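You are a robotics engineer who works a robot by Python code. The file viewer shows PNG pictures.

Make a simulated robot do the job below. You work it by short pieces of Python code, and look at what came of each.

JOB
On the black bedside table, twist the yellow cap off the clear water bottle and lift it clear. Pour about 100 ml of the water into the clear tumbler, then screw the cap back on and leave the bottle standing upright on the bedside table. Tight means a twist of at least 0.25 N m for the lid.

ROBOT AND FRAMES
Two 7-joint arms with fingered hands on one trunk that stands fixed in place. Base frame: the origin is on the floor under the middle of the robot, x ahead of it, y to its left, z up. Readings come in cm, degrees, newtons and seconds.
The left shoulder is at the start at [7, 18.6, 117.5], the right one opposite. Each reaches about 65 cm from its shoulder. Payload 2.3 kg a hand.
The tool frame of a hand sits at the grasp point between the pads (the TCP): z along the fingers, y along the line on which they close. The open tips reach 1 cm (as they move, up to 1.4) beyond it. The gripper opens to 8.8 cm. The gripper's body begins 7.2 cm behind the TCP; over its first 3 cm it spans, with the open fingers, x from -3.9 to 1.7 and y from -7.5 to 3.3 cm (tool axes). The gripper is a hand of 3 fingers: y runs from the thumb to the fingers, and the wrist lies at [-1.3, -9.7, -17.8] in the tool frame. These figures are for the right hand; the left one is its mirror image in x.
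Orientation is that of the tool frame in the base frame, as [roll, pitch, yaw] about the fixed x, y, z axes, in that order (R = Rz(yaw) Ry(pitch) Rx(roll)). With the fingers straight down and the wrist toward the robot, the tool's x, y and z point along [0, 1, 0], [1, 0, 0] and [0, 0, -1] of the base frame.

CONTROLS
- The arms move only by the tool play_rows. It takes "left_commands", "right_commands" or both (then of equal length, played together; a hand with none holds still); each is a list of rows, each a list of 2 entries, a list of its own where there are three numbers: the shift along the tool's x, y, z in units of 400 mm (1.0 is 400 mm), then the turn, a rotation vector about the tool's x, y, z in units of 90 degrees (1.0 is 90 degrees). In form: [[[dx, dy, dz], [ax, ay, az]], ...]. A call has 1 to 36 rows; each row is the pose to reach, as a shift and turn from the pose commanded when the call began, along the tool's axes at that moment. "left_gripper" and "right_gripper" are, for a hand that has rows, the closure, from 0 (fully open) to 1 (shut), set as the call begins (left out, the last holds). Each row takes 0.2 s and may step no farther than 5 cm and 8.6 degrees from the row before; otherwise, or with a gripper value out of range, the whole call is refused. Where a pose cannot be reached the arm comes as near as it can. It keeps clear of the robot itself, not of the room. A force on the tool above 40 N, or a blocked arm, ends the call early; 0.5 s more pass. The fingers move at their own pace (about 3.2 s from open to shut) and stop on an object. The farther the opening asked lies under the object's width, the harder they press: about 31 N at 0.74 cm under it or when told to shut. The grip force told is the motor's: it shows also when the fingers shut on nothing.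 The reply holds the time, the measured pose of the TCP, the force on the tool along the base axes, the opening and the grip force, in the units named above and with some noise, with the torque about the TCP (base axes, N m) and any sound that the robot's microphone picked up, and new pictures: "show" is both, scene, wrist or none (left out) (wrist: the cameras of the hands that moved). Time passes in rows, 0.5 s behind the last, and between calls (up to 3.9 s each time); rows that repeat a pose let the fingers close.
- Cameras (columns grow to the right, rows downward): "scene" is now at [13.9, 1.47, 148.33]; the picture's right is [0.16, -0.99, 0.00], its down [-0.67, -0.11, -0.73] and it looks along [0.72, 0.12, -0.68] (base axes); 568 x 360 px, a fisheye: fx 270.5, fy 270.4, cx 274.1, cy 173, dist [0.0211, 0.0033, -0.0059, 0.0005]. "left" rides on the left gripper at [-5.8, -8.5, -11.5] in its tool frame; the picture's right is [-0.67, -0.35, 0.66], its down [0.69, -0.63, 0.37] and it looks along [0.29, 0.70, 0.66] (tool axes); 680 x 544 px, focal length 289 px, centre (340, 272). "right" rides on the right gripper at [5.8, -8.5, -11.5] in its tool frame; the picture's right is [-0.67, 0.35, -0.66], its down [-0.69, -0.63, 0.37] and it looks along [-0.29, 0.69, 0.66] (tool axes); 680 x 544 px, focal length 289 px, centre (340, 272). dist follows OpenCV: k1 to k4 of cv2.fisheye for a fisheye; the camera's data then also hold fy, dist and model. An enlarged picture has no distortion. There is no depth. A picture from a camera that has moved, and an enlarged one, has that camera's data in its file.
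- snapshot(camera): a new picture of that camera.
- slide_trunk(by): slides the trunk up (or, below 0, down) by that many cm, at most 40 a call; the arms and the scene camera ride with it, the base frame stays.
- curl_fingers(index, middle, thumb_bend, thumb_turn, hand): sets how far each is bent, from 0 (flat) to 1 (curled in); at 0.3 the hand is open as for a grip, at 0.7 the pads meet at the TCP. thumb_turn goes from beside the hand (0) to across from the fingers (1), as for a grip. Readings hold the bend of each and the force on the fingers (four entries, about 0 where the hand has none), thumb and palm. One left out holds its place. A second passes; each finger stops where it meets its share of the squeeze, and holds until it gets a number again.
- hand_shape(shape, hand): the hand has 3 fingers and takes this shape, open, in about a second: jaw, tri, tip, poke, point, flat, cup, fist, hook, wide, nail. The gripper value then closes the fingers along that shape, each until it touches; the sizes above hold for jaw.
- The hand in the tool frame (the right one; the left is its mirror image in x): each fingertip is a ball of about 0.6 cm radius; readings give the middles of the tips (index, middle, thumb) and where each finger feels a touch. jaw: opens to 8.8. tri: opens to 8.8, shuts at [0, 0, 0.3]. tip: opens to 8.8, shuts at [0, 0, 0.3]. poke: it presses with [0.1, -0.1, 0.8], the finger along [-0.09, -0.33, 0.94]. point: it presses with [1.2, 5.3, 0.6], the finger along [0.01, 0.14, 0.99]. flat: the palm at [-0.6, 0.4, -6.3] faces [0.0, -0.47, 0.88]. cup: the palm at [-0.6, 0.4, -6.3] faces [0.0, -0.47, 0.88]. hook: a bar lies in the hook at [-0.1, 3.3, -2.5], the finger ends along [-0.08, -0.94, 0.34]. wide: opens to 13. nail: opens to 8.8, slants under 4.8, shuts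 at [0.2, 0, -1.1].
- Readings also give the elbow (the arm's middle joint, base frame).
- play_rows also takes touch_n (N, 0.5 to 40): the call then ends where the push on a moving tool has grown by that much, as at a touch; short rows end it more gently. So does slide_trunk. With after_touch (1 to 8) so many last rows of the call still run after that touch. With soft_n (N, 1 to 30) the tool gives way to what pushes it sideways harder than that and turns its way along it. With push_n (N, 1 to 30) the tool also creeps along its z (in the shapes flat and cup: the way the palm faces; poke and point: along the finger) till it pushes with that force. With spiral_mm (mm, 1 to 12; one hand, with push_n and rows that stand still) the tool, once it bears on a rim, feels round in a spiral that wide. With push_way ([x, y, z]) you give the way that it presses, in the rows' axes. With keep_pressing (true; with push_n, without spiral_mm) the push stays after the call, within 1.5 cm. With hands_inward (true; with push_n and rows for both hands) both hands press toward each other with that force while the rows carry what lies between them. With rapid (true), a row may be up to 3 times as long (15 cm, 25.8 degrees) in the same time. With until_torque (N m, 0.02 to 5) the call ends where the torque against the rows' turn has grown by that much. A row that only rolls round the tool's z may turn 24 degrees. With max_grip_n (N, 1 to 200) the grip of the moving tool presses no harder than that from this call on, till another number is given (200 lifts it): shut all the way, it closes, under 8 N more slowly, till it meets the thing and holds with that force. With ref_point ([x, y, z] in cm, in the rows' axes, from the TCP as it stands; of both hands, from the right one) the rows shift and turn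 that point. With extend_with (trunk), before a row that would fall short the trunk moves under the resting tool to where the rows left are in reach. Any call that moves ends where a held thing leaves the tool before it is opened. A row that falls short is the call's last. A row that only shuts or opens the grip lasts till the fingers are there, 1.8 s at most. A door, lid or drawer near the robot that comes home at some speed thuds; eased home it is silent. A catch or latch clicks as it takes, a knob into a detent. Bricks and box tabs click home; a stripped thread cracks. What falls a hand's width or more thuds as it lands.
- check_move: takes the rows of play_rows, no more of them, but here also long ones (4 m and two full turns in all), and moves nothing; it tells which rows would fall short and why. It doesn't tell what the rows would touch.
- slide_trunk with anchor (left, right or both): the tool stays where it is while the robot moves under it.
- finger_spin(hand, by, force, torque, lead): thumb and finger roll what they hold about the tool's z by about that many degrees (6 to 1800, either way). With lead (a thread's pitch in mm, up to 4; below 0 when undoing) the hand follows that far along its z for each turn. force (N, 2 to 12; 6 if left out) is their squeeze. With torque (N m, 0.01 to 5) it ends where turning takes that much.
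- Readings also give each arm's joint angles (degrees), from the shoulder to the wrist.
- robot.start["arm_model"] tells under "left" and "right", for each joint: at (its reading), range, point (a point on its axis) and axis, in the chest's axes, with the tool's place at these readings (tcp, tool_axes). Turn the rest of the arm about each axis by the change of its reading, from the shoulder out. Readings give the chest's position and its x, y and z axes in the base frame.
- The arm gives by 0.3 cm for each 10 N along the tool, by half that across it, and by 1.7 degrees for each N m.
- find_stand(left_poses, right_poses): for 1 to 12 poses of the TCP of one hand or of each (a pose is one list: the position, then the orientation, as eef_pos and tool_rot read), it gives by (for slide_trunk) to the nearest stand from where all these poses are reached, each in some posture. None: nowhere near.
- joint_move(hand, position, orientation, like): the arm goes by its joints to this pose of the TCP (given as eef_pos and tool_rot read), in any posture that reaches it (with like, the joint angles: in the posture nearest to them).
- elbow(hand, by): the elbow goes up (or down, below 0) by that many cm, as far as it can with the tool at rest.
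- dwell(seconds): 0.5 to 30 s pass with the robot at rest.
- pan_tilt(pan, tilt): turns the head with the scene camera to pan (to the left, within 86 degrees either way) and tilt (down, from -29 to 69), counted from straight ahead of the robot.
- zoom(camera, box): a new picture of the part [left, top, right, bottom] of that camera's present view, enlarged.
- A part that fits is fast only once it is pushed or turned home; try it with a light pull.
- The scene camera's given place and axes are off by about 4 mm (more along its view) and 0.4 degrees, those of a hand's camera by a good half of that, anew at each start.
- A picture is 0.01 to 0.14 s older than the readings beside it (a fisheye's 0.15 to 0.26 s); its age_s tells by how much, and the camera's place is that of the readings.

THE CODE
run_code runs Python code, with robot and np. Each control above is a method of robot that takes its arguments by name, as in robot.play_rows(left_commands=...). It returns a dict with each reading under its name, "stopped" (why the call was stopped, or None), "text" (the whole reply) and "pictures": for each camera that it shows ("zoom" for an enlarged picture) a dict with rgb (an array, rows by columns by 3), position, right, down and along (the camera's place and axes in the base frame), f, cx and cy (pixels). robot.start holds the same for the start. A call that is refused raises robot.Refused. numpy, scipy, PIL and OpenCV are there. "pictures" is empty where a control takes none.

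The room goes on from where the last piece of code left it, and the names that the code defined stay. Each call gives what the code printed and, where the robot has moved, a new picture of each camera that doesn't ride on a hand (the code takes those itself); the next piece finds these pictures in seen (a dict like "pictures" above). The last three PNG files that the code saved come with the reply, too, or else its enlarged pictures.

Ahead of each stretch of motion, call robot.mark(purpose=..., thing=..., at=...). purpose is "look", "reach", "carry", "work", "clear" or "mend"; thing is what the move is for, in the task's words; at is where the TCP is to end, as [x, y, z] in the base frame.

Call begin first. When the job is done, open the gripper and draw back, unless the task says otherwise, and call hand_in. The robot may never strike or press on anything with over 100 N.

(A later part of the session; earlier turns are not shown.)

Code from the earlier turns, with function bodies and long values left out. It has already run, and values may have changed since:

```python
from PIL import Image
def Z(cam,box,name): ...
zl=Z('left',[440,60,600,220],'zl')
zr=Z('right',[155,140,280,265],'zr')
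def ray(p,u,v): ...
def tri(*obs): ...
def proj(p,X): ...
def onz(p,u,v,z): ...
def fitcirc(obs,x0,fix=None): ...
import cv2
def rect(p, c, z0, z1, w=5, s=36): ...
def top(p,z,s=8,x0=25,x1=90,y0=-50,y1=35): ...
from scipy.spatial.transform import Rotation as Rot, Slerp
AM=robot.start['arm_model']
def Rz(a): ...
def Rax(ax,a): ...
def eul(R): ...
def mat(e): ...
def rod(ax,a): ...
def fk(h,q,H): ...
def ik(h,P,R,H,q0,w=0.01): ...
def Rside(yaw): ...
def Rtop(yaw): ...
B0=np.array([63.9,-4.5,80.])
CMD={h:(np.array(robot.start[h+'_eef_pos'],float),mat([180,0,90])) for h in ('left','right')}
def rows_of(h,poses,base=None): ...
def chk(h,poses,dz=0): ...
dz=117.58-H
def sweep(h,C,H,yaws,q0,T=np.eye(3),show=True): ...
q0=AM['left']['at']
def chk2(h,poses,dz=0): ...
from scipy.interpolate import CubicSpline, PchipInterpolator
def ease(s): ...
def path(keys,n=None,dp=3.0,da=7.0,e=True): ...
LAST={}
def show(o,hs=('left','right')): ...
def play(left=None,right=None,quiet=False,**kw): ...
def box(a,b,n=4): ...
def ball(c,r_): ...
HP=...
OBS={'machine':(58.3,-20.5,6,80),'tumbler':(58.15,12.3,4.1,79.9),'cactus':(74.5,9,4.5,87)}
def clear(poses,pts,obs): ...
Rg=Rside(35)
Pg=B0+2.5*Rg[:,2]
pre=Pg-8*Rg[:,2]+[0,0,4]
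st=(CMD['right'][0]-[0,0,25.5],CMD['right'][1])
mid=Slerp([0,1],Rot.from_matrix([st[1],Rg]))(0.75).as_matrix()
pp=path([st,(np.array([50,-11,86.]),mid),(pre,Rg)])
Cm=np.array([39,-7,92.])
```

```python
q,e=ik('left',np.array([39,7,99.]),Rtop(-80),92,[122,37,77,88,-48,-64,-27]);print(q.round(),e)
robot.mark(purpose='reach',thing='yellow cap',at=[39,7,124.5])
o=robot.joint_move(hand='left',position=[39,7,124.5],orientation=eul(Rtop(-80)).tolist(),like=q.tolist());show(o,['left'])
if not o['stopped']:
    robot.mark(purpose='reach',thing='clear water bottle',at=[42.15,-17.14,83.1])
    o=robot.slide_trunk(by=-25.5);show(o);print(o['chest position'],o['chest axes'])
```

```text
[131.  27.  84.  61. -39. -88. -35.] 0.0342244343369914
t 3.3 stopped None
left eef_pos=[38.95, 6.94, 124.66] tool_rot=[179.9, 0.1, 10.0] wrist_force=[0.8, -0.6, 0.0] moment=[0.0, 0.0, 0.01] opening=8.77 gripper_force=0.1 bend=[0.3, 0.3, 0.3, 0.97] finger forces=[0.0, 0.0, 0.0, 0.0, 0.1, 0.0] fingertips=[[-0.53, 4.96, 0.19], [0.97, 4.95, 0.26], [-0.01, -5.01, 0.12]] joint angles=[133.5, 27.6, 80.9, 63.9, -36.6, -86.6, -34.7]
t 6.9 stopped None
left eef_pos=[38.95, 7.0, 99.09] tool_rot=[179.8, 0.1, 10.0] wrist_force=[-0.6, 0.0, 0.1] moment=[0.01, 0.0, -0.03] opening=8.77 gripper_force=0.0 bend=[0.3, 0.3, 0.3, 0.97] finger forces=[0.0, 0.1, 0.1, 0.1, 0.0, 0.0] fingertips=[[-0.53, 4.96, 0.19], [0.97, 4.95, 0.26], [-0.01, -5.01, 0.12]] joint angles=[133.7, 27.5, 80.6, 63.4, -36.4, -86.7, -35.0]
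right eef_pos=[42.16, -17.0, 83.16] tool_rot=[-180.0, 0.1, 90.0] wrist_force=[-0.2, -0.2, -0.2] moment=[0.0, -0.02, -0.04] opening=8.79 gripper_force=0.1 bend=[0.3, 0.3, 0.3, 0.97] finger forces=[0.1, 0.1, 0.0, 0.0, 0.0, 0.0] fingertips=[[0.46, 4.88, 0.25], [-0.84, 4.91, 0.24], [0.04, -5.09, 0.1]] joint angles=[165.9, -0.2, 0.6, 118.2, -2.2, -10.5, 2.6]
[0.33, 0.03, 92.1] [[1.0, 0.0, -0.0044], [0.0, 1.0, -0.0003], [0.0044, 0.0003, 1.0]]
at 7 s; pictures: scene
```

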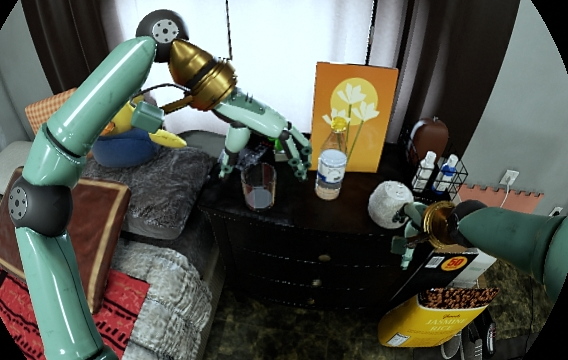

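```python
CMD['left']=(np.array([39,7,99.]),Rtop(-80));CMD['right']=(np.array([42.15,-17.07,83.12]),mat([180,0,90]))
def snap(c,name=None):
    p=robot.snapshot(camera=c)['pictures'][c]
    if name: Image.fromarray(p['rgb']).save(name+'.png')
    return p
def ZZ(cam,box,name=None):
    z=robot.zoom(camera=cam,box=[float(b) for b in box])['pictures']['zoom']
    if name: Image.fromarray(z['rgb']).save(name+'.png')
    return z
s2=ZZ('scene',[285,110,380,205],'s2');r2=snap('right','r2');l2=snap('left','l2')
t2=ZZ('scene',[230,155,290,215])
print(s2['position'])
```

```text
[ 13.82   1.4  122.85]
at 7 s; pictures: s2.png, r2.png, l2.png
```

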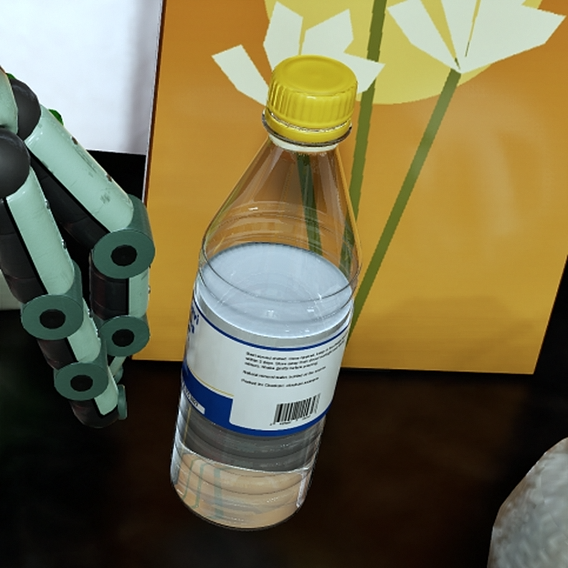

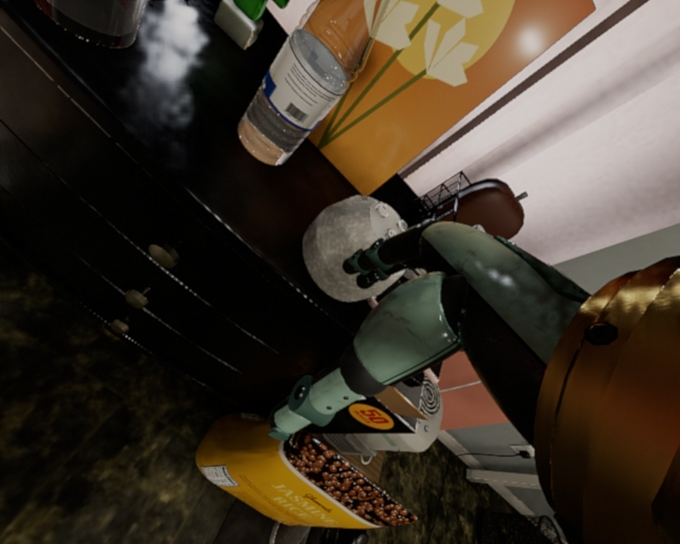

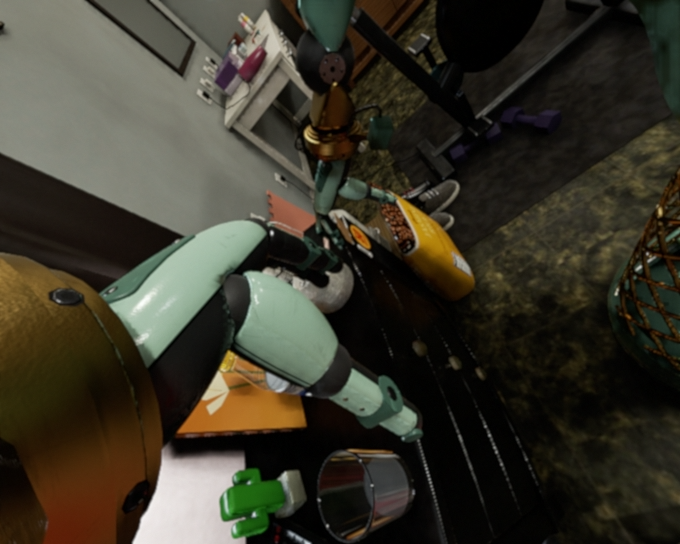

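```python
print(tri((s2,314,74),(zl,254,83),(zr,470,102)))
Rg=Rside(33);Pg=B0+2.5*Rg[:,2]
pre=Pg-7.5*Rg[:,2]+[0,0,4.5]
st=CMD['right']
mid=Slerp([0,1],Rot.from_matrix([st[1],Rg]))(0.78).as_matrix()
pp=path([st,(np.array([51,-10.5,86.]),mid),(pre,Rg)])
print(len(pp),clear(pp,HP,{**OBS,'bottle':(63.9,-4.5,3.3,93)}),clear(path([(pre,Rg),(Pg,Rg)],n=10),HP,OBS))
c=chk2('right',pp+[(Pg,Rg),(Pg+0.5*Rg[:,2],Rg)]);print(c)
if c.startswith('every'):
    robot.mark(purpose='reach',thing='clear water bottle',at=Pg.tolist())
    o=play(right=pp,left=[CMD['left']]*len(pp),left_gripper=0.42)
    r3=snap('right','r3')
    Image.fromarray(np.hstack([rect(p,[63.9,-4.5],66,96,s=30) for p in (s2,r2,r3)])).save('a.png')
```

```text
(array([63.87, -4.48, 92.93]), [0.09, 0.16, 0.08])
18 {'machine': 1.2, 'tumbler': 10.7, 'cactus': 15.8, 'bottle': 2.6, 'table': 9.1, 'picture': 7.7} {'machine': 0.8, 'tumbler': 7.5, 'cactus': 8.3, 'table': 3.6, 'picture': 1.4}
every row is in reach
t 11.0 stopped None
left eef_pos=[38.99, 6.97, 99.05] tool_rot=[179.8, 0.1, 10.0] wrist_force=[0.4, 0.2, -0.1] moment=[-0.02, 0.01, -0.01] opening=5.07 gripper_force=0.1 bend=[0.47, 0.46, 0.47, 1.0] finger forces=[0.1, 0.1, 0.0, 0.1, 0.0, 0.0] fingertips=[[-0.5, 3.13, 0.29], [0.9, 3.22, 0.26], [0.0, -3.19, 0.18]] joint angles=[133.8, 27.6, 80.6, 63.9, -36.4, -86.5, -34.8]
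right eef_pos=[59.71, -7.26, 84.33] tool_rot=[-22.4, -89.8, -124.8] wrist_force=[0.0, 1.1, 0.8] moment=[0.01, 0.03, 0.01] opening=8.79 gripper_force=0.1 bend=[0.3, 0.3, 0.3, 0.97] finger forces=[0.0, 0.0, 0.0, 0.0, 0.0, 0.1] fingertips=[[0.46, 4.88, 0.25], [-0.84, 4.91, 0.24], [0.04, -5.09, 0.1]] joint angles=[107.3, 10.9, 39.8, 89.0, 6.2, 72.0, 47.1]
  * left joints allow a turn about the tool's z of [30.0, -150.0]
  * right joints allow a turn about the tool's z of [190.0, -130.0]
at 11 s; pictures: scene, r3.png, a.png
```

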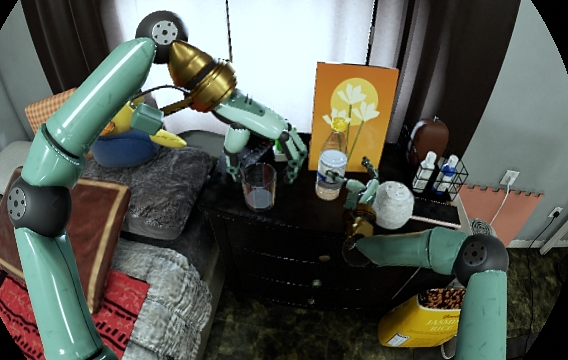

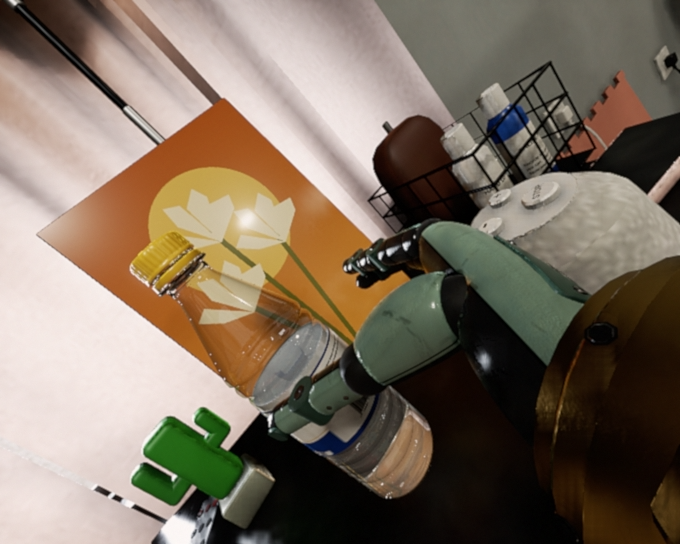

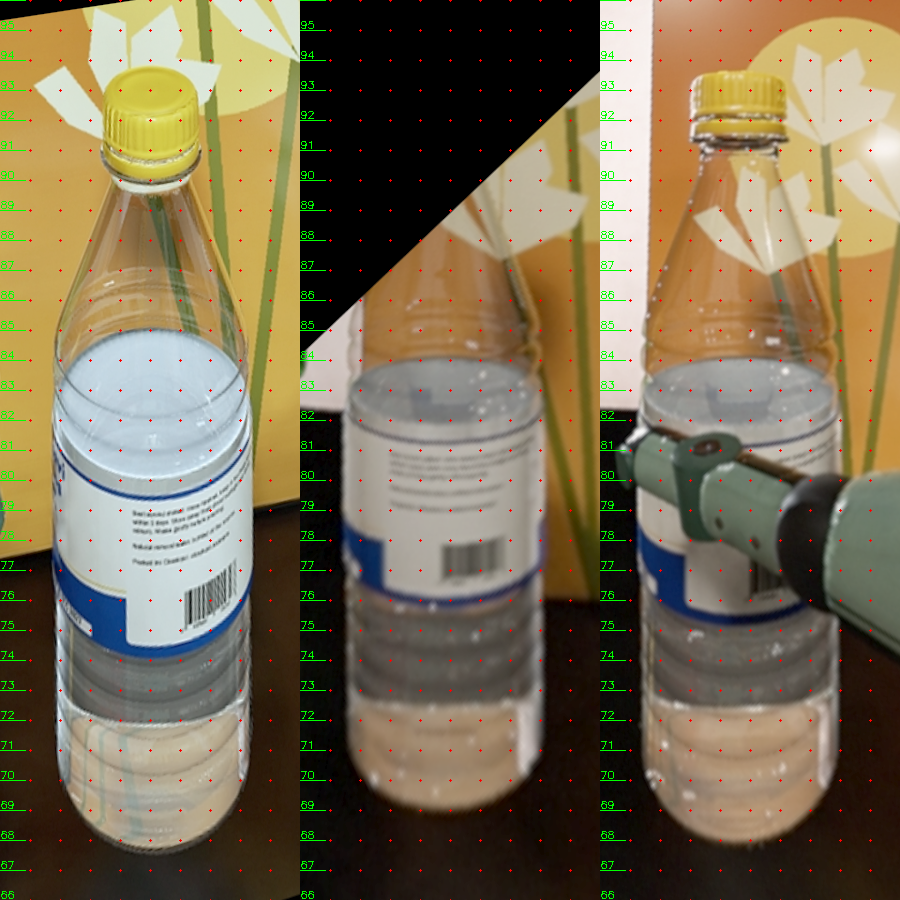

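```python
B0=np.array([63.9,-4.3,80.]);Pg=B0+2.4*Rg[:,2]
robot.mark(purpose='reach',thing='clear water bottle',at=Pg.tolist())
pp=path([CMD['right'],(Pg-3*Rg[:,2]+[0,0,1.9],Rg),(Pg,Rg)],dp=1.5)
o=play(right=pp)
r4=snap('right','r4');s4=ZZ('scene',[290,110,400,220],'s4')
```

```text
t 13.0 stopped None
right eef_pos=[66.0, -2.75, 80.06] tool_rot=[-1.8, -90.0, -145.3] wrist_force=[-2.0, 0.1, 1.3] moment=[0.02, 0.03, -0.04] opening=8.82 gripper_force=0.1 bend=[0.3, 0.3, 0.3, 0.97] finger forces=[0.1, 0.0, 0.0, 0.0, 1.8, 0.0] fingertips=[[0.46, 4.88, 0.25], [-0.84, 4.91, 0.24], [-0.04, -5.09, 0.06]] joint angles=[86.5, -7.1, 40.4, 39.9, 7.9, 50.4, 44.0]
  * right_touch [None, None, [0.31, -3.0, -3.91]]
  * right joints allow a turn about the tool's z of [90.0, -10.0]
at 13 s; pictures: scene, r4.png, s4.png
```

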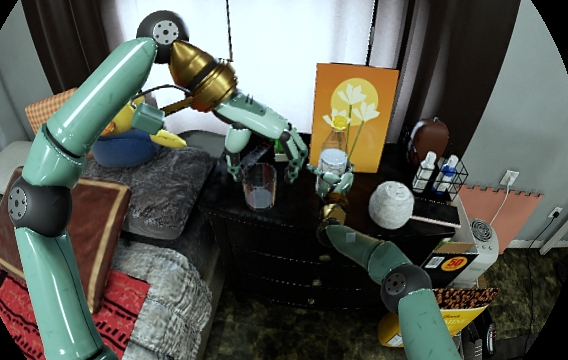

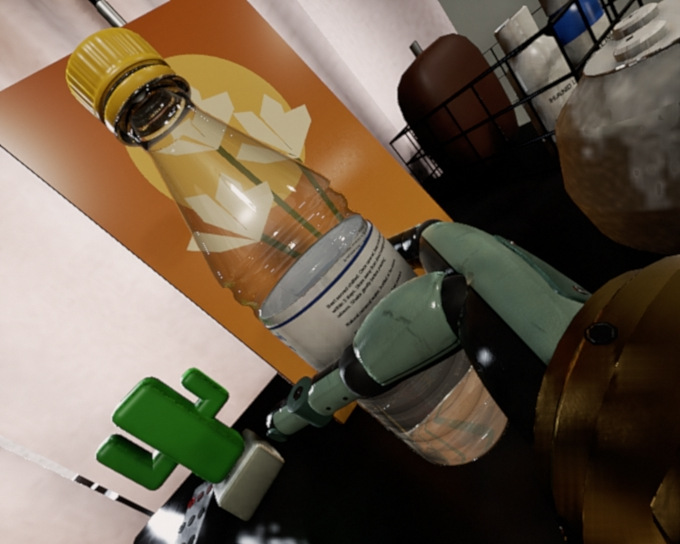

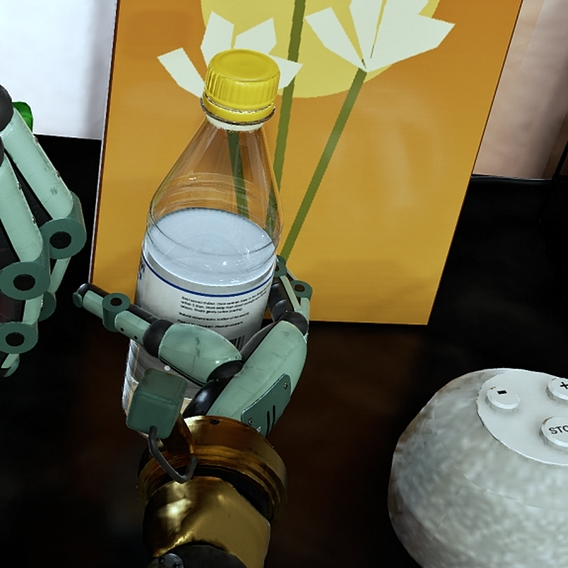

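```python
print(onz(s4,243,66,92.93),onz(s2,314,74,92.93))
robot.mark(purpose='reach',thing='clear water bottle',at=Pg.tolist())
o=play(right=[CMD['right']]*2,right_gripper=1.0,max_grip_n=26)
print(o['text'])
r5=snap('right','r5');s5=ZZ('scene',[290,110,400,220],'s5')
```

```text
[64.48076491 -4.47721831 92.93      ] [64.05109597 -4.481693   92.93      ]
t 15.9 stopped None
right eef_pos=[65.99, -2.71, 80.08] tool_rot=[-78.3, -89.9, -68.8] wrist_force=[-1.4, 1.4, 0.2] moment=[0.12, 0.02, -0.02] opening=5.43 gripper_force=25.9 bend=[0.54, 0.56, 0.37, 0.99] finger forces=[25.6, 10.8, 0.0, 0.0, 38.1, 0.0] fingertips=[[0.47, 2.45, 0.17], [-0.91, 2.12, 0.45], [0.13, -3.59, 0.39]] joint angles=[86.5, -7.1, 40.5, 40.0, 7.9, 50.5, 44.0]
  * left_mean force [-0.02, 0.0, -0.12]
  * right_mean force [-1.38, 0.35, 0.92]
  * right_touch [[0.62, 2.98, -1.88], [-0.9, 1.87, 0.09], [0.18, -3.13, -2.64]]
  * right joints allow a turn about the tool's z of [90.0, -10.0]
clock: 15.9
left_eef_pos: [39.03, 7.01, 99.06]
left_tool_rot: [179.8, 0.1, 10.0]
left_wrist_force: [-0.3, 0.6, 0.2]
left_mean force: [-0.02, 0.0, -0.12]
left_moment: [-0.01, 0.01, 0.02]
left_opening: 5.07
left_gripper_force: 0.0
left_shape: jaw
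left_bend: [0.47, 0.46, 0.47, 1.0]
left_finger forces: [0.0, 0.0, 0.0, 0.1, 0.0, 0.0]
left_fingertips: [[-0.5, 3.13, 0.29], [0.9, 3.22, 0.26], [0.0, -3.19, 0.18]]
left_joint angles: [133.7, 27.4, 80.6, 63.6, -36.4, -86.5, -34.9]
left_elbow: [22.48, 27.03, 106.48]
right_eef_pos: [65.99, -2.71, 80.08]
right_tool_rot: [-78.3, -89.9, -68.8]
right_wrist_force: [-1.4, 1.4, 0.2]
right_mean force: [-1.38, 0.35, 0.92]
right_moment: [0.12, 0.02, -0.02]
right_opening: 5.43
right_gripper_force: 25.9
right_shape: jaw
right_bend: [0.54, 0.56, 0.37, 0.99]
right_finger forces: [25.6, 10.8, 0.0, 0.0, 38.1, 0.0]
right_fingertips: [[0.47, 2.45, 0.17], [-0.91, 2.12, 0.45], [0.13, -3.59, 0.39]]
right_touch: [[0.62, 2.98, -1.88], [-0.9, 1.87, 0.09], [0.18, -3.13, -2.64]]
right_joint angles: [86.5, -7.1, 40.5, 40.0, 7.9, 50.5, 44.0]
right_elbow: [29.51, -14.31, 88.74]
right joints allow a turn about the tool's z of: [90.0, -10.0]
trunk travel left (down, up): [-47.8, 36.2]
chest position: [0.44, 0.17, 92.08]
chest axes: [[1.0, 0.0003, -0.0049], [-0.0003, 1.0, -0.0016], [0.0049, 0.0016, 1.0]]
head pan, tilt: [9.4, 42.8]
at 16 s; pictures: scene, r5.png, s5.png
```

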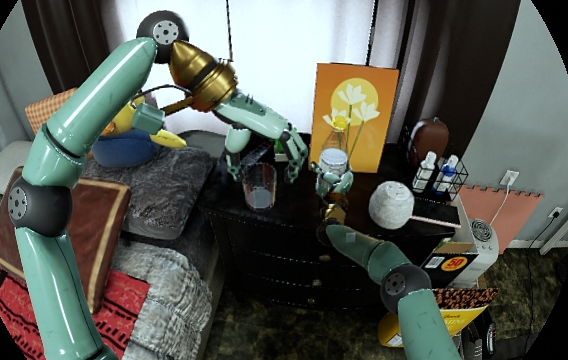

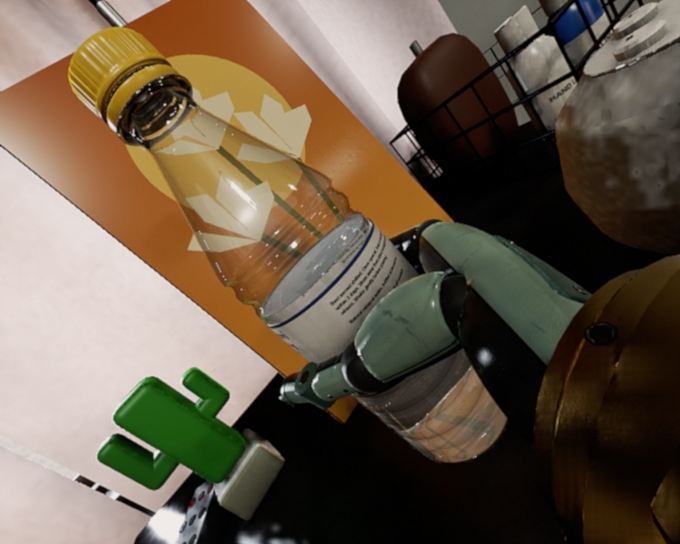

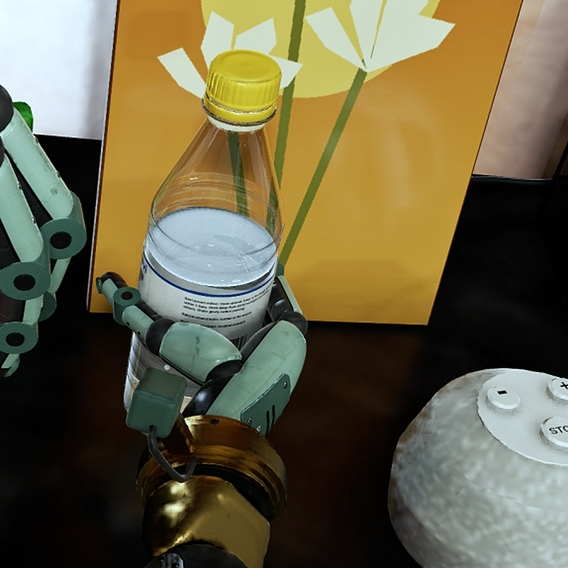

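```python
GRASP=(np.array(o['right_eef_pos']),mat(o['right_tool_rot']))
capT=np.array([13.0,-0.05,-2.45])  # cap top in right tool frame
Rs=Rside(58);C=np.array([39,7,92.]);Ps=C-Rs@capT
Rm=Rside(45)
pp=path([CMD['right'],(Pg+[-1,-0.3,2.5],Rg),(np.array([47,2.5,82.3]),Rside(50)),(Ps,Rs)],dp=2.0)
BP=np.array([[x,-0.05+3.3*np.cos(a),-2.5+3.3*np.sin(a)] for x in (-9.5,-5,0,4) for a in np.linspace(0,6.28,16)])
print(len(pp),clear(pp[2:],np.vstack([HP,BP]),OBS))
c=chk2('right',pp);print(c)
if c.startswith('every'):
    robot.mark(purpose='carry',thing='clear water bottle',at=Ps.tolist())
    o=play(right=pp)
    r6=snap('right','r6');l6=snap('left','l6');s6=ZZ('scene',[200,120,340,260],'s6')
```

```text
19 {'machine': 2.8, 'tumbler': 5.8, 'cactus': 9.8, 'table': 2.4, 'picture': 2.8}
every row is in reach
t 20.8 stopped None
right eef_pos=[40.32, 9.02, 79.01] tool_rot=[88.0, -89.9, 150.0] wrist_force=[0.0, -0.6, -3.3] moment=[0.05, -0.06, -0.02] opening=5.27 gripper_force=26.1 bend=[0.54, 0.56, 0.38, 0.99] finger forces=[23.4, 10.0, 0.1, 0.1, 33.5, 0.0] fingertips=[[0.46, 2.47, 0.19], [-0.91, 2.12, 0.45], [-0.02, -3.51, 0.36]] joint angles=[98.2, -9.0, 43.5, 116.0, -3.8, 102.4, 47.3]
  * right_touch [[0.64, 2.99, -1.88], [-0.93, 1.98, 0.08], [0.07, -3.1, -2.61]]
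  * right joints allow a turn about the tool's z of [110.0, -170.0]
at 21 s; pictures: scene, r6.png, l6.png, s6.png
```

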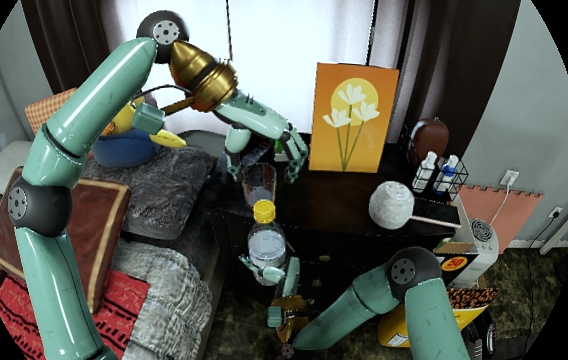

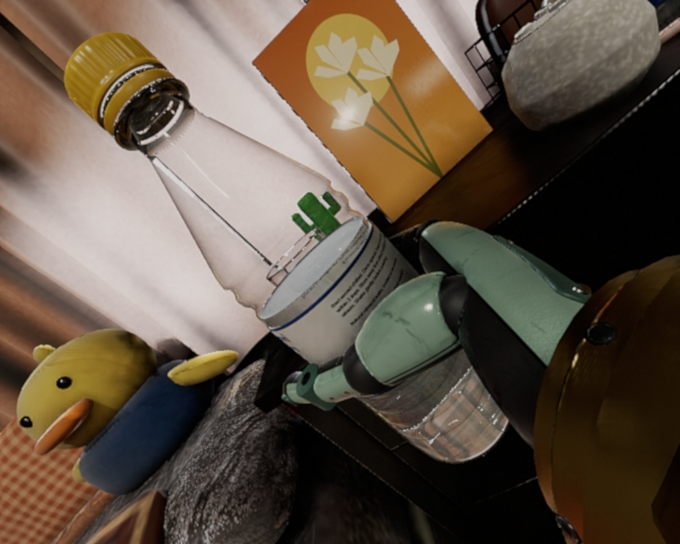

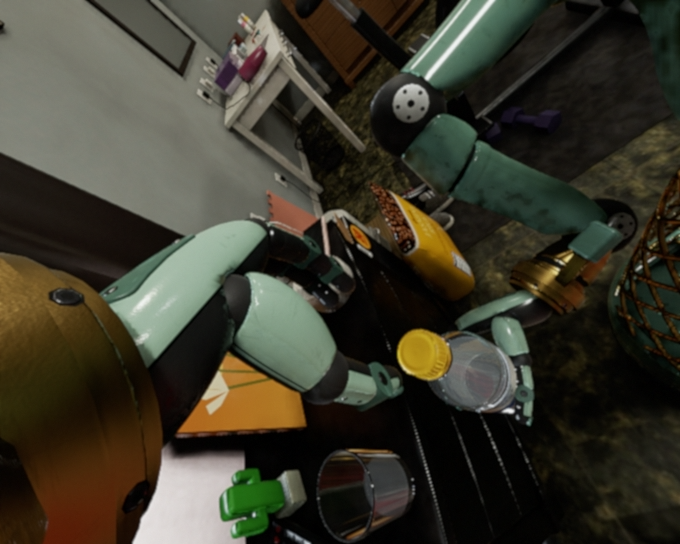

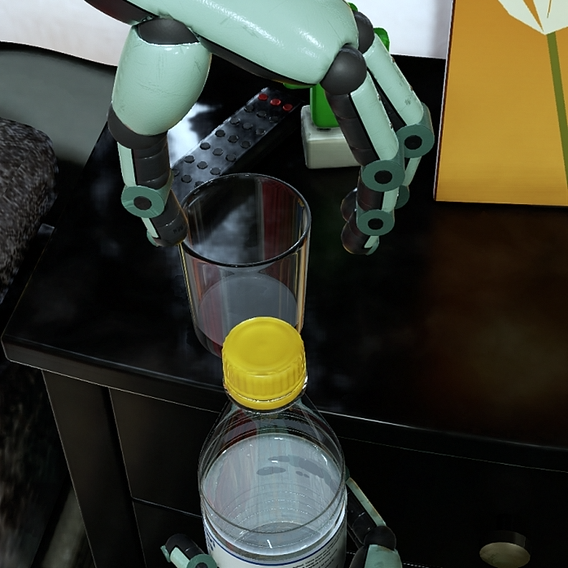

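```python
s7=ZZ('scene',[240,188,288,236],'s7');l7=ZZ('left',[385,315,475,395],'l7');r7=ZZ('right',[40,15,220,175],'r7')
s8=ZZ('scene',[215,190,320,295]);l8=ZZ('left',[385,300,545,430])
def ymask(p):
    hsv=cv2.cvtColor(p['rgb'],cv2.COLOR_RGB2HSV)
    m=((hsv[...,0]>17)&(hsv[...,0]<36)&(hsv[...,1]>110)&(hsv[...,2]>60)).astype(np.uint8)
    return m
Image.fromarray(np.hstack([rect(p,[39,7],66,96,s=34) for p in (s8,l8,r6)])).save('a.png')
Image.fromarray(s7['rgb']).save('s7.png');Image.fromarray(l7['rgb']).save('l7.png')
```

```text
at 21 s; pictures: a.png, s7.png, l7.png
```

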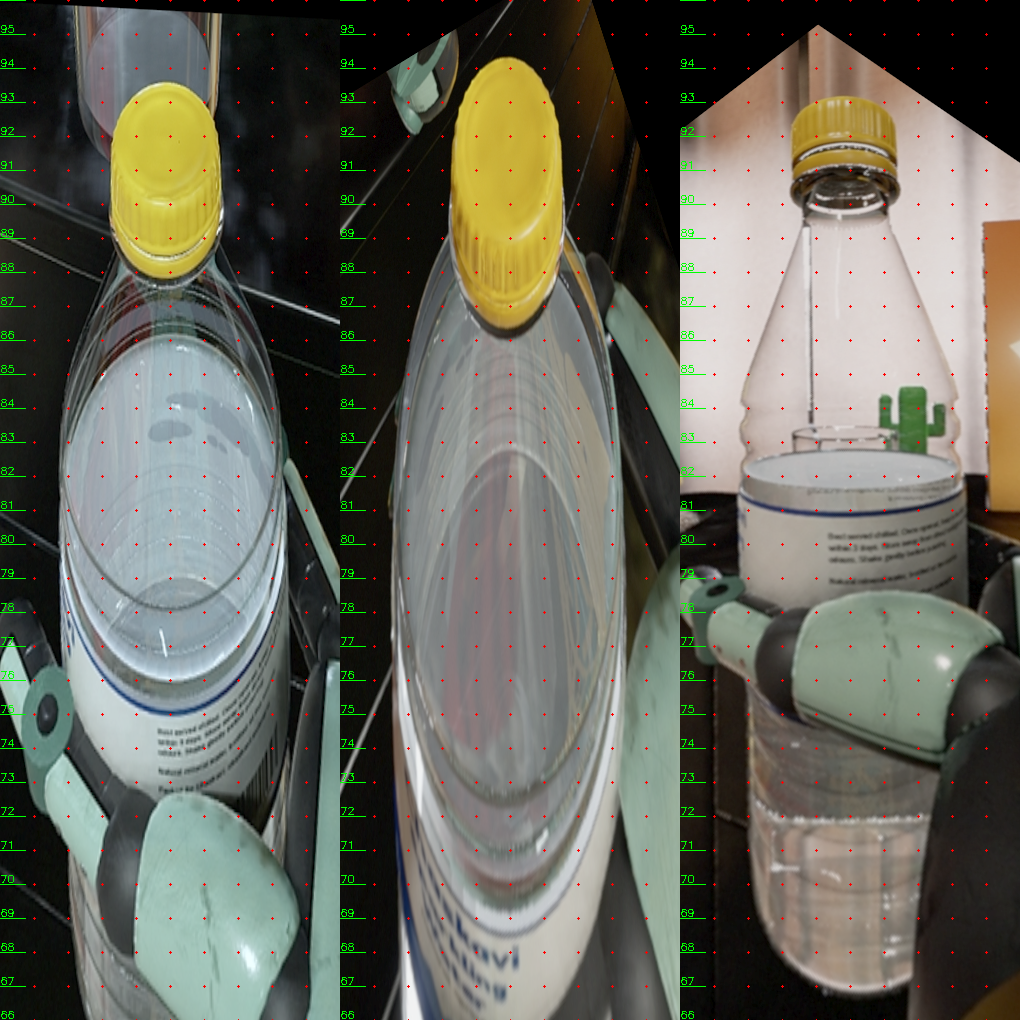

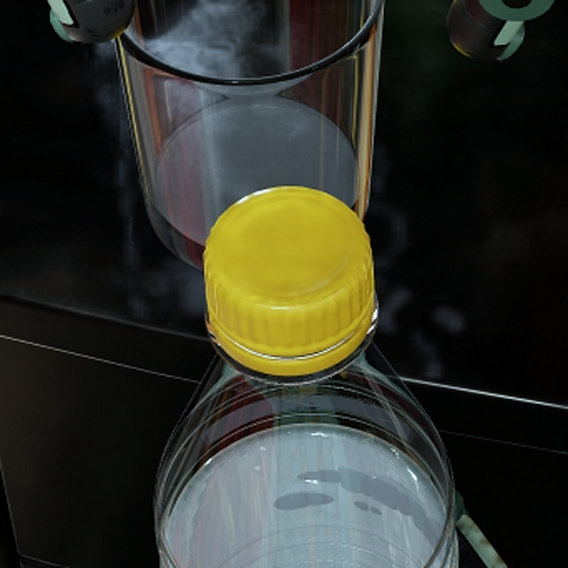

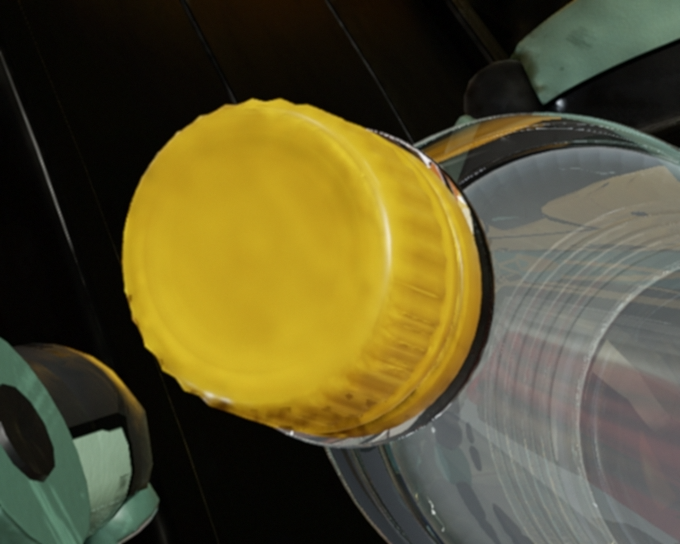

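```python
print(tri((s7,288,246),(l7,256,255)))
print(fitcirc([(s7,[(288,186),(207,245),(369,245),(288,307)]),(l7,[(123,255),(390,255),(256,107),(256,407)])],[39,7,92,1.5]))
# camera check with left fingertips
oL=LAST['o'];PL=np.array(oL['left_eef_pos']);RL=mat(oL['left_tool_rot']);tips=np.array(oL['left_fingertips'])@RL.T+PL
def draw(p,pts,rad=0.6,col=(255,0,0),im=None):
    im=p['rgb'].copy() if im is None else im
    for X in pts:
        u,v=proj(p,X)[0];d=(X-p['position'])@p['along']
        cv2.circle(im,(int(round(u)),int(round(v))),int(rad*p['f']/d),col,1)
    return im
g=lambda im:(255*(im/255.)**0.6).astype(np.uint8)
s9=ZZ('scene',[215,125,315,225]);l9=ZZ('left',[290,240,490,420])
Image.fromarray(g(draw(s9,tips))).save('a.png');Image.fromarray(g(draw(l9,tips))).save('b.png')
Cc=np.array([39.1,7.1,91.75])
print(chk2('left',[(Cc+[0,0,3],Rtop(-105))]+[(Cc,Rtop(y)) for y in range(-120,101,10)]))
```

```text
(array([39.08,  7.12, 91.79]), [0.04, 0.04])
(array([39.1 ,  7.09, 91.82,  1.49]), np.float64(0.09))
left hand would fall short: row 24 (row 24: the arm would meet the robot's body; short by 0.1 cm and 6.0 degrees; the last pose is in reach with the trunk moved by 5.0 cm
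at 21 s; pictures: scene, a.png, b.png
```

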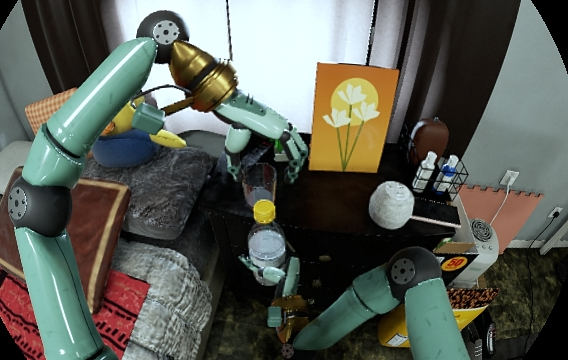

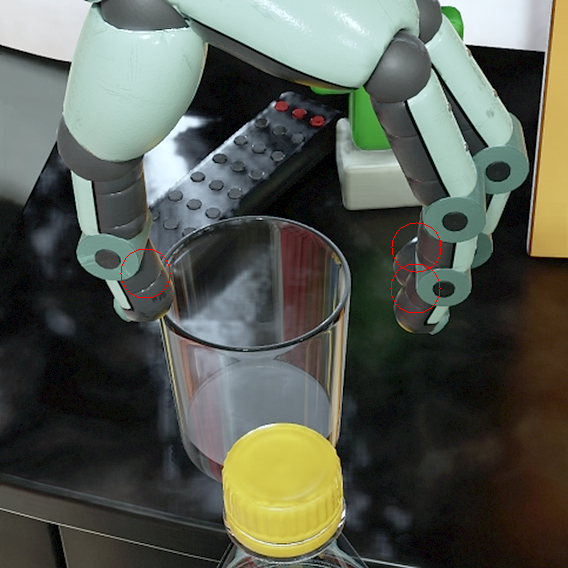

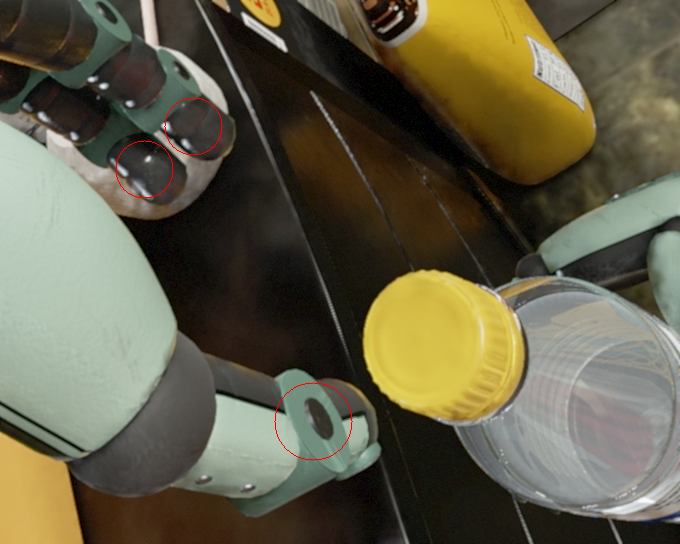

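```python
Ctop=np.array([39.1,7.1,91.9])
T=Rax([1,0,0],1.4)@Rax([0,1,0],-0.4)
P_,R_=CMD['right'];HOLD=(Ctop+T@(P_-Ctop),T@R_)
pl=path([CMD['left'],(Cc+[0,0,2.5],Rtop(-107)),(Cc,Rtop(-112))],n=7)
pr=path([CMD['right'],HOLD],n=4)+[HOLD]*3
robot.mark(purpose='reach',thing='yellow cap',at=Cc.tolist())
o=play(left=pl,right=pr)
def views(tag='v'):
    a=ZZ('scene',[232,178,296,242]);b=ZZ('left',[270,240,450,420]);c=ZZ('right',[10,0,230,190])
    ims=[cv2.resize(g(p['rgb']),(int(p['rgb'].shape[1]*500/p['rgb'].shape[0]),500)) for p in (a,b,c)]
    Image.fromarray(np.hstack(ims)).save(tag+'.png');return a,b,c
V=views()
```

```text
t 22.8 stopped None
left eef_pos=[39.18, 7.25, 91.78] tool_rot=[179.8, -0.1, -22.0] wrist_force=[0.1, 0.3, -0.3] moment=[0.0, 0.01, -0.02] opening=5.07 gripper_force=0.1 bend=[0.47, 0.46, 0.47, 1.0] finger forces=[0.1, 0.1, 0.0, 0.1, 0.0, 0.0] fingertips=[[-0.5, 3.13, 0.29], [0.9, 3.22, 0.26], [0.0, -3.19, 0.18]] joint angles=[119.4, 24.0, 83.1, 59.2, -33.5, -95.5, -67.6]
right eef_pos=[40.14, 9.37, 78.97] tool_rot=[-9.8, -88.6, -112.3] wrist_force=[0.5, 0.2, -3.5] moment=[0.07, -0.06, -0.02] opening=5.26 gripper_force=25.9 bend=[0.54, 0.56, 0.38, 1.0] finger forces=[23.1, 9.7, 0.0, 0.1, 33.1, 0.0] fingertips=[[0.46, 2.47, 0.19], [-0.92, 2.15, 0.37], [-0.14, -3.48, 0.42]] joint angles=[96.9, -9.7, 43.3, 114.6, -4.7, 103.1, 48.1]
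  * right_touch [[0.55, 3.05, -1.86], [-1.04, 1.9, 0.1], [0.07, -3.12, -2.66]]
  * left joints allow a turn about the tool's z of [20.0, -190.0]
  * right joints allow a turn about the tool's z of [120.0, -170.0]
at 23 s; pictures: scene, v.png
```

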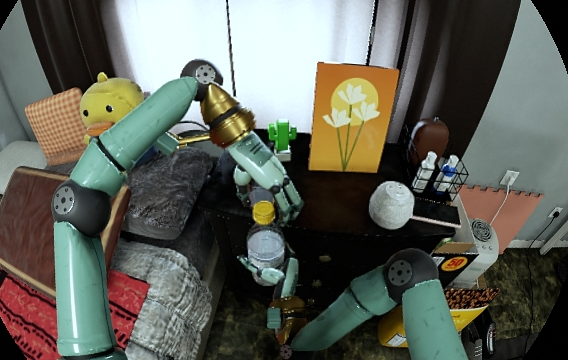

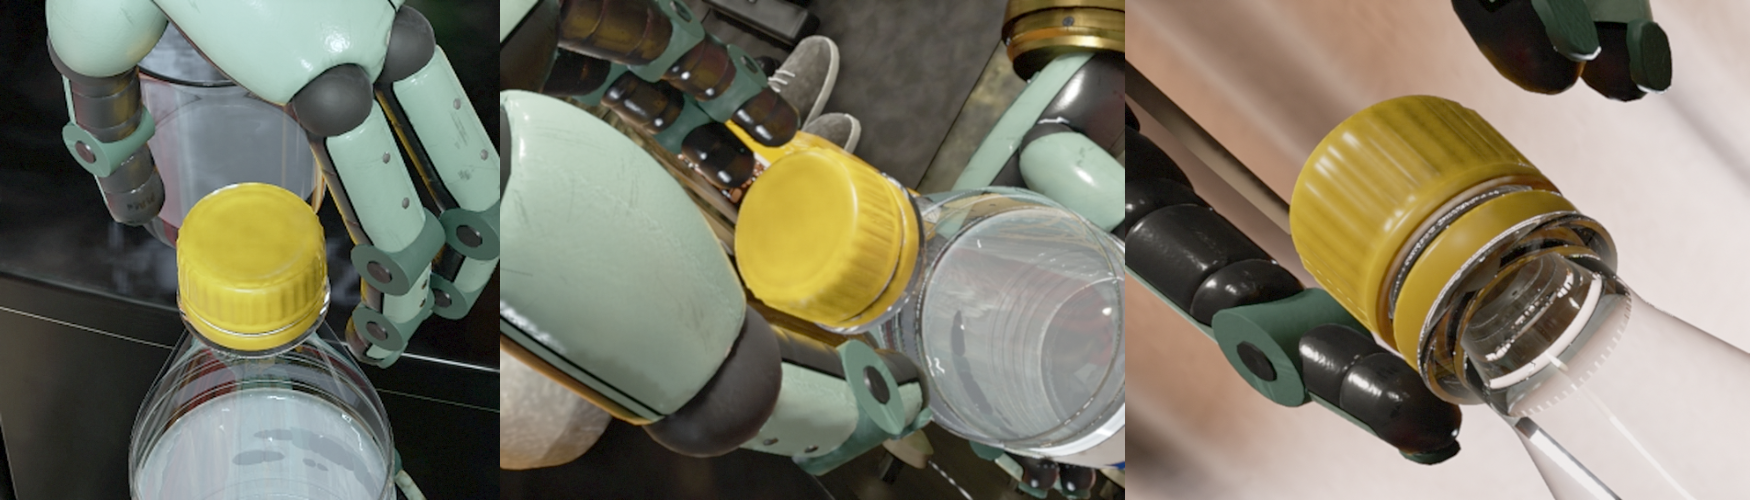

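```python
V0=V
robot.mark(purpose='reach',thing='yellow cap',at=Cc.tolist())
o=play(left=[CMD['left']],left_gripper=1.0,max_grip_n=28);show(o,['right'])
V=views()
```

```text
t 24.9 stopped None
left eef_pos=[39.2, 7.25, 91.78] tool_rot=[179.7, -0.1, -21.9] wrist_force=[1.1, -1.0, -0.1] moment=[0.01, 0.02, 0.06] opening=2.04 gripper_force=25.8 bend=[0.59, 0.63, 0.57, 1.0] finger forces=[13.6, 4.5, 0.0, 0.0, 18.4, 0.1] fingertips=[[-0.76, 1.84, 0.31], [0.87, 1.4, 0.25], [-0.05, -1.91, 0.16]] joint angles=[119.4, 24.0, 83.1, 59.2, -33.5, -95.4, -67.5]
  * left_mean force [-0.11, -0.24, -0.11]
  * left_touch [[-0.63, 1.57, 0.25], [0.59, 1.09, 0.29], [-0.16, -1.52, 0.18]]
  * right_mean force [0.04, -0.18, -3.87]
  * right_touch [[0.64, 2.96, -1.84], [-0.94, 1.91, 0.09], [0.09, -3.13, -2.57]]
  * left joints allow a turn about the tool's z of [20.0, -190.0]
t 24.9 stopped None
right eef_pos=[40.16, 9.39, 78.97] tool_rot=[-10.3, -88.6, -111.8] wrist_force=[-0.3, 0.8, -3.9] moment=[0.04, -0.05, -0.05] opening=5.26 gripper_force=26.1 bend=[0.54, 0.56, 0.38, 1.0] finger forces=[23.0, 8.9, 0.0, 0.0, 32.7, 0.0] fingertips=[[0.46, 2.49, 0.21], [-0.92, 2.15, 0.37], [-0.14, -3.48, 0.42]] joint angles=[96.9, -9.7, 43.4, 114.6, -4.6, 103.1, 48.1]
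  * left_mean force [-0.11, -0.24, -0.11]
  * left_touch [[-0.63, 1.57, 0.25], [0.59, 1.09, 0.29], [-0.16, -1.52, 0.18]]
  * right_mean force [0.04, -0.18, -3.87]
  * right_touch [[0.64, 2.96, -1.84], [-0.94, 1.91, 0.09], [0.09, -3.13, -2.57]]
  * left joints allow a turn about the tool's z of [20.0, -190.0]
at 25 s; pictures: scene, v.png
```

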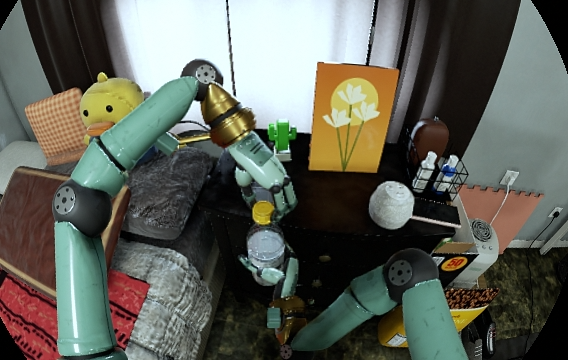

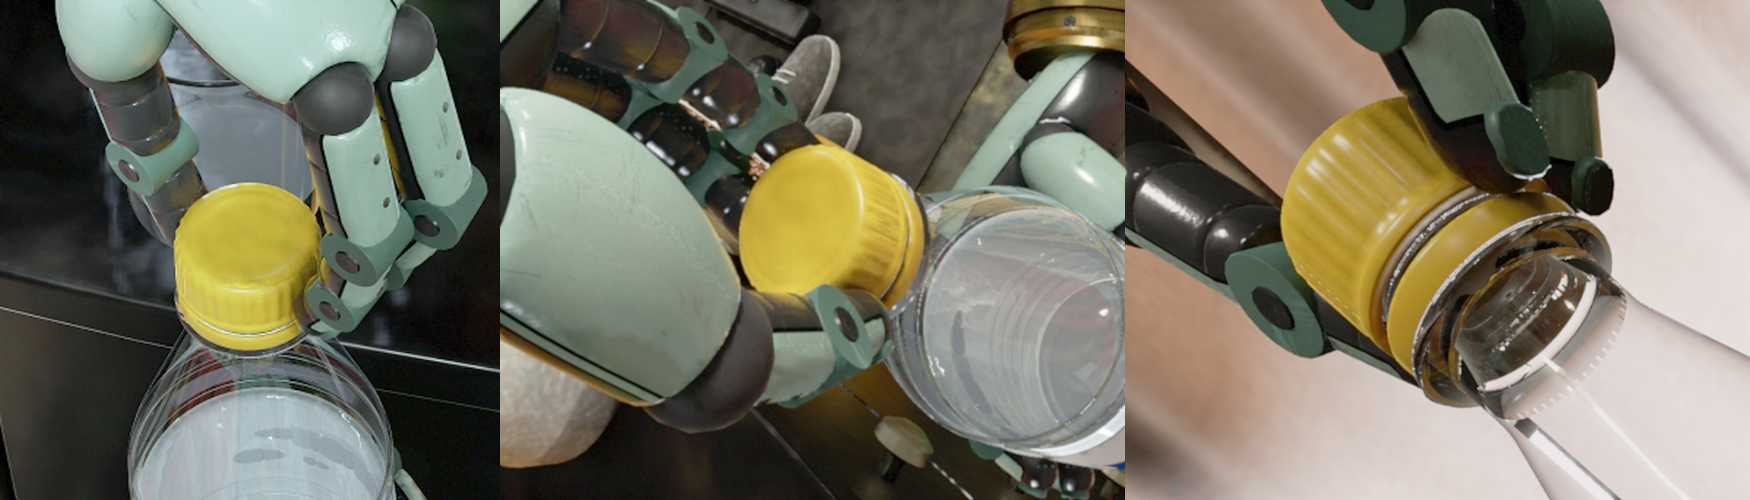

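```python
def pose(o,h): return np.array(o[h+'_eef_pos'],float),mat(o[h+'_tool_rot'])
def circ(c,r_,R=np.eye(3),n=60): return np.array(c)+np.array([[r_*np.cos(a),r_*np.sin(a),0] for a in np.linspace(0,2*np.pi,n)])@R.T
def poly(im,p,X,col): cv2.polylines(im,[(proj(p,X)*8).round().astype(np.int32)],False,col,1,cv2.LINE_AA,3)
PL,RL=pose(o,'left');tips=np.array(o['left_fingertips'])@RL.T+PL
ims=[]
for p in V:
    im=g(draw(p,tips,0.45,(0,255,255))).copy()
    for c,col in (([39.1,7.12],(255,0,0)),([38.75,7.42],(0,0,255))):
        for z in (91.85,90.75): poly(im,p,circ([*c,z],1.53),col)
    ims.append(cv2.resize(im,(int(im.shape[1]*544/im.shape[0]),544)))
Image.fromarray(np.hstack(ims)).save('a.png')
```

```text
at 25 s; pictures: a.png
```

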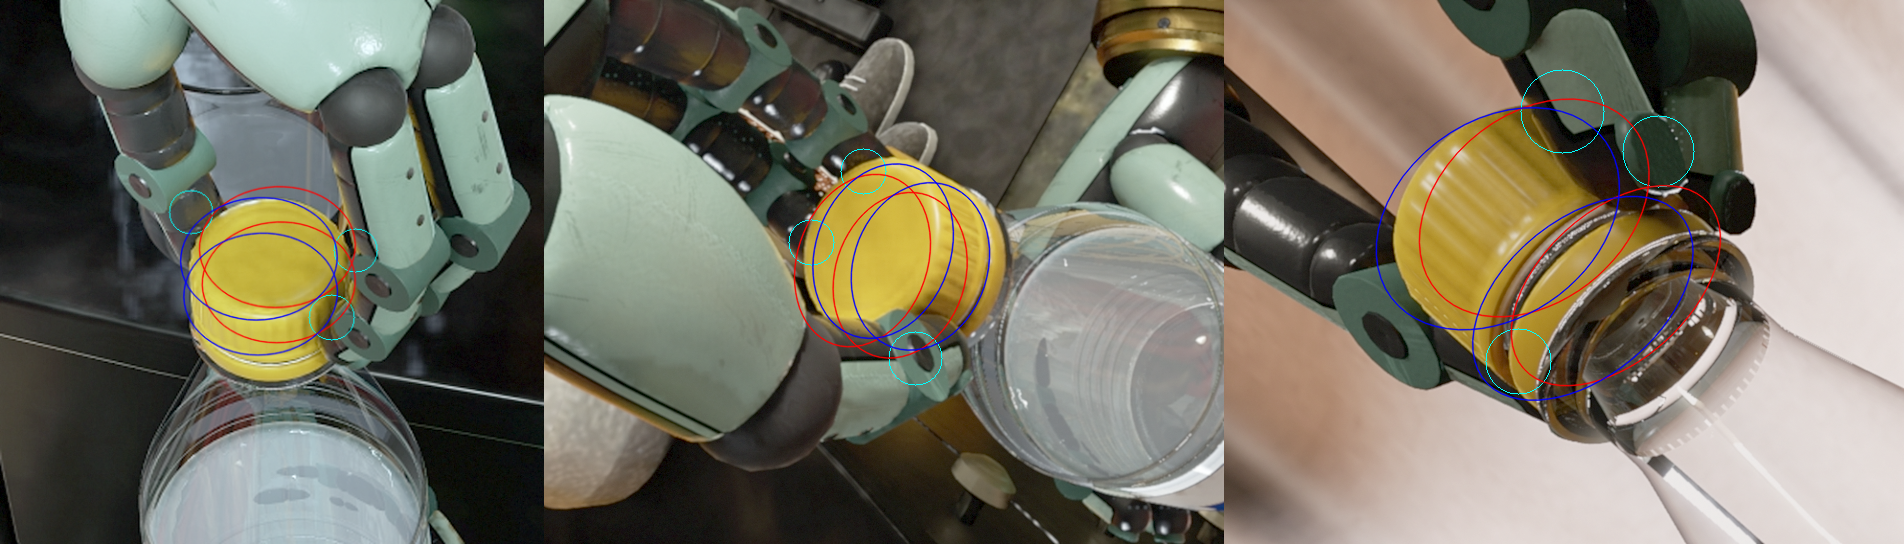

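```python
def twist(ang,n,cT,pitch=0.3,e=True):
    P,R=CMD['left'];c=P+R@np.array(cT);out=[]
    for i in range(1,n+1):
        s=ease(i/n) if e else i/n
        T=Rz(ang*s);out.append((c+T@(P-c)+[0,0,pitch*ang*s/360],T@R))
    return out
cT=[-0.45,0.03,0]
robot.mark(purpose='work',thing='yellow cap',at=Cc.tolist())
o=play(left=twist(36,6,cT));show(o,['right'])
V=views();r8=snap('right','r8')
```

```text
t 26.6 stopped None
left eef_pos=[39.18, 7.4, 91.8] tool_rot=[-180.0, -0.2, 13.9] wrist_force=[4.1, 1.2, 0.3] moment=[0.0, 0.02, 0.05] opening=1.33 gripper_force=28.1 bend=[0.71, 0.72, 0.65, 1.0] finger forces=[0.0, 0.1, 0.0, 0.1, 0.1, 0.0] fingertips=[[-0.1, 0.74, 0.11], [0.9, 0.26, -0.1], [-0.2, 0.27, -0.37]] joint angles=[130.2, 37.6, 74.9, 86.3, -42.0, -69.5, -29.6]
  * right_touch [[0.62, 2.94, -1.7], [-0.82, 1.88, 0.18], [-0.09, -3.14, -2.59]]
  * left joints allow a turn about the tool's z of [50.0, -150.0]
t 26.6 stopped None
right eef_pos=[40.22, 9.22, 79.02] tool_rot=[8.4, -87.9, -130.3] wrist_force=[-3.9, -1.5, -2.2] moment=[0.24, -0.62, -0.09] opening=5.23 gripper_force=26.3 bend=[0.54, 0.55, 0.38, 1.0] finger forces=[21.8, 11.7, 0.0, 0.1, 35.5, 0.0] fingertips=[[0.57, 2.37, 0.18], [-0.95, 2.22, 0.41], [-0.36, -3.49, 0.27]] joint angles=[96.9, -9.9, 43.0, 114.7, -5.3, 103.9, 48.2]
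  * right_touch [[0.62, 2.94, -1.7], [-0.82, 1.88, 0.18], [-0.09, -3.14, -2.59]]
  * left joints allow a turn about the tool's z of [50.0, -150.0]
at 27 s; pictures: scene, v.png, r8.png
```

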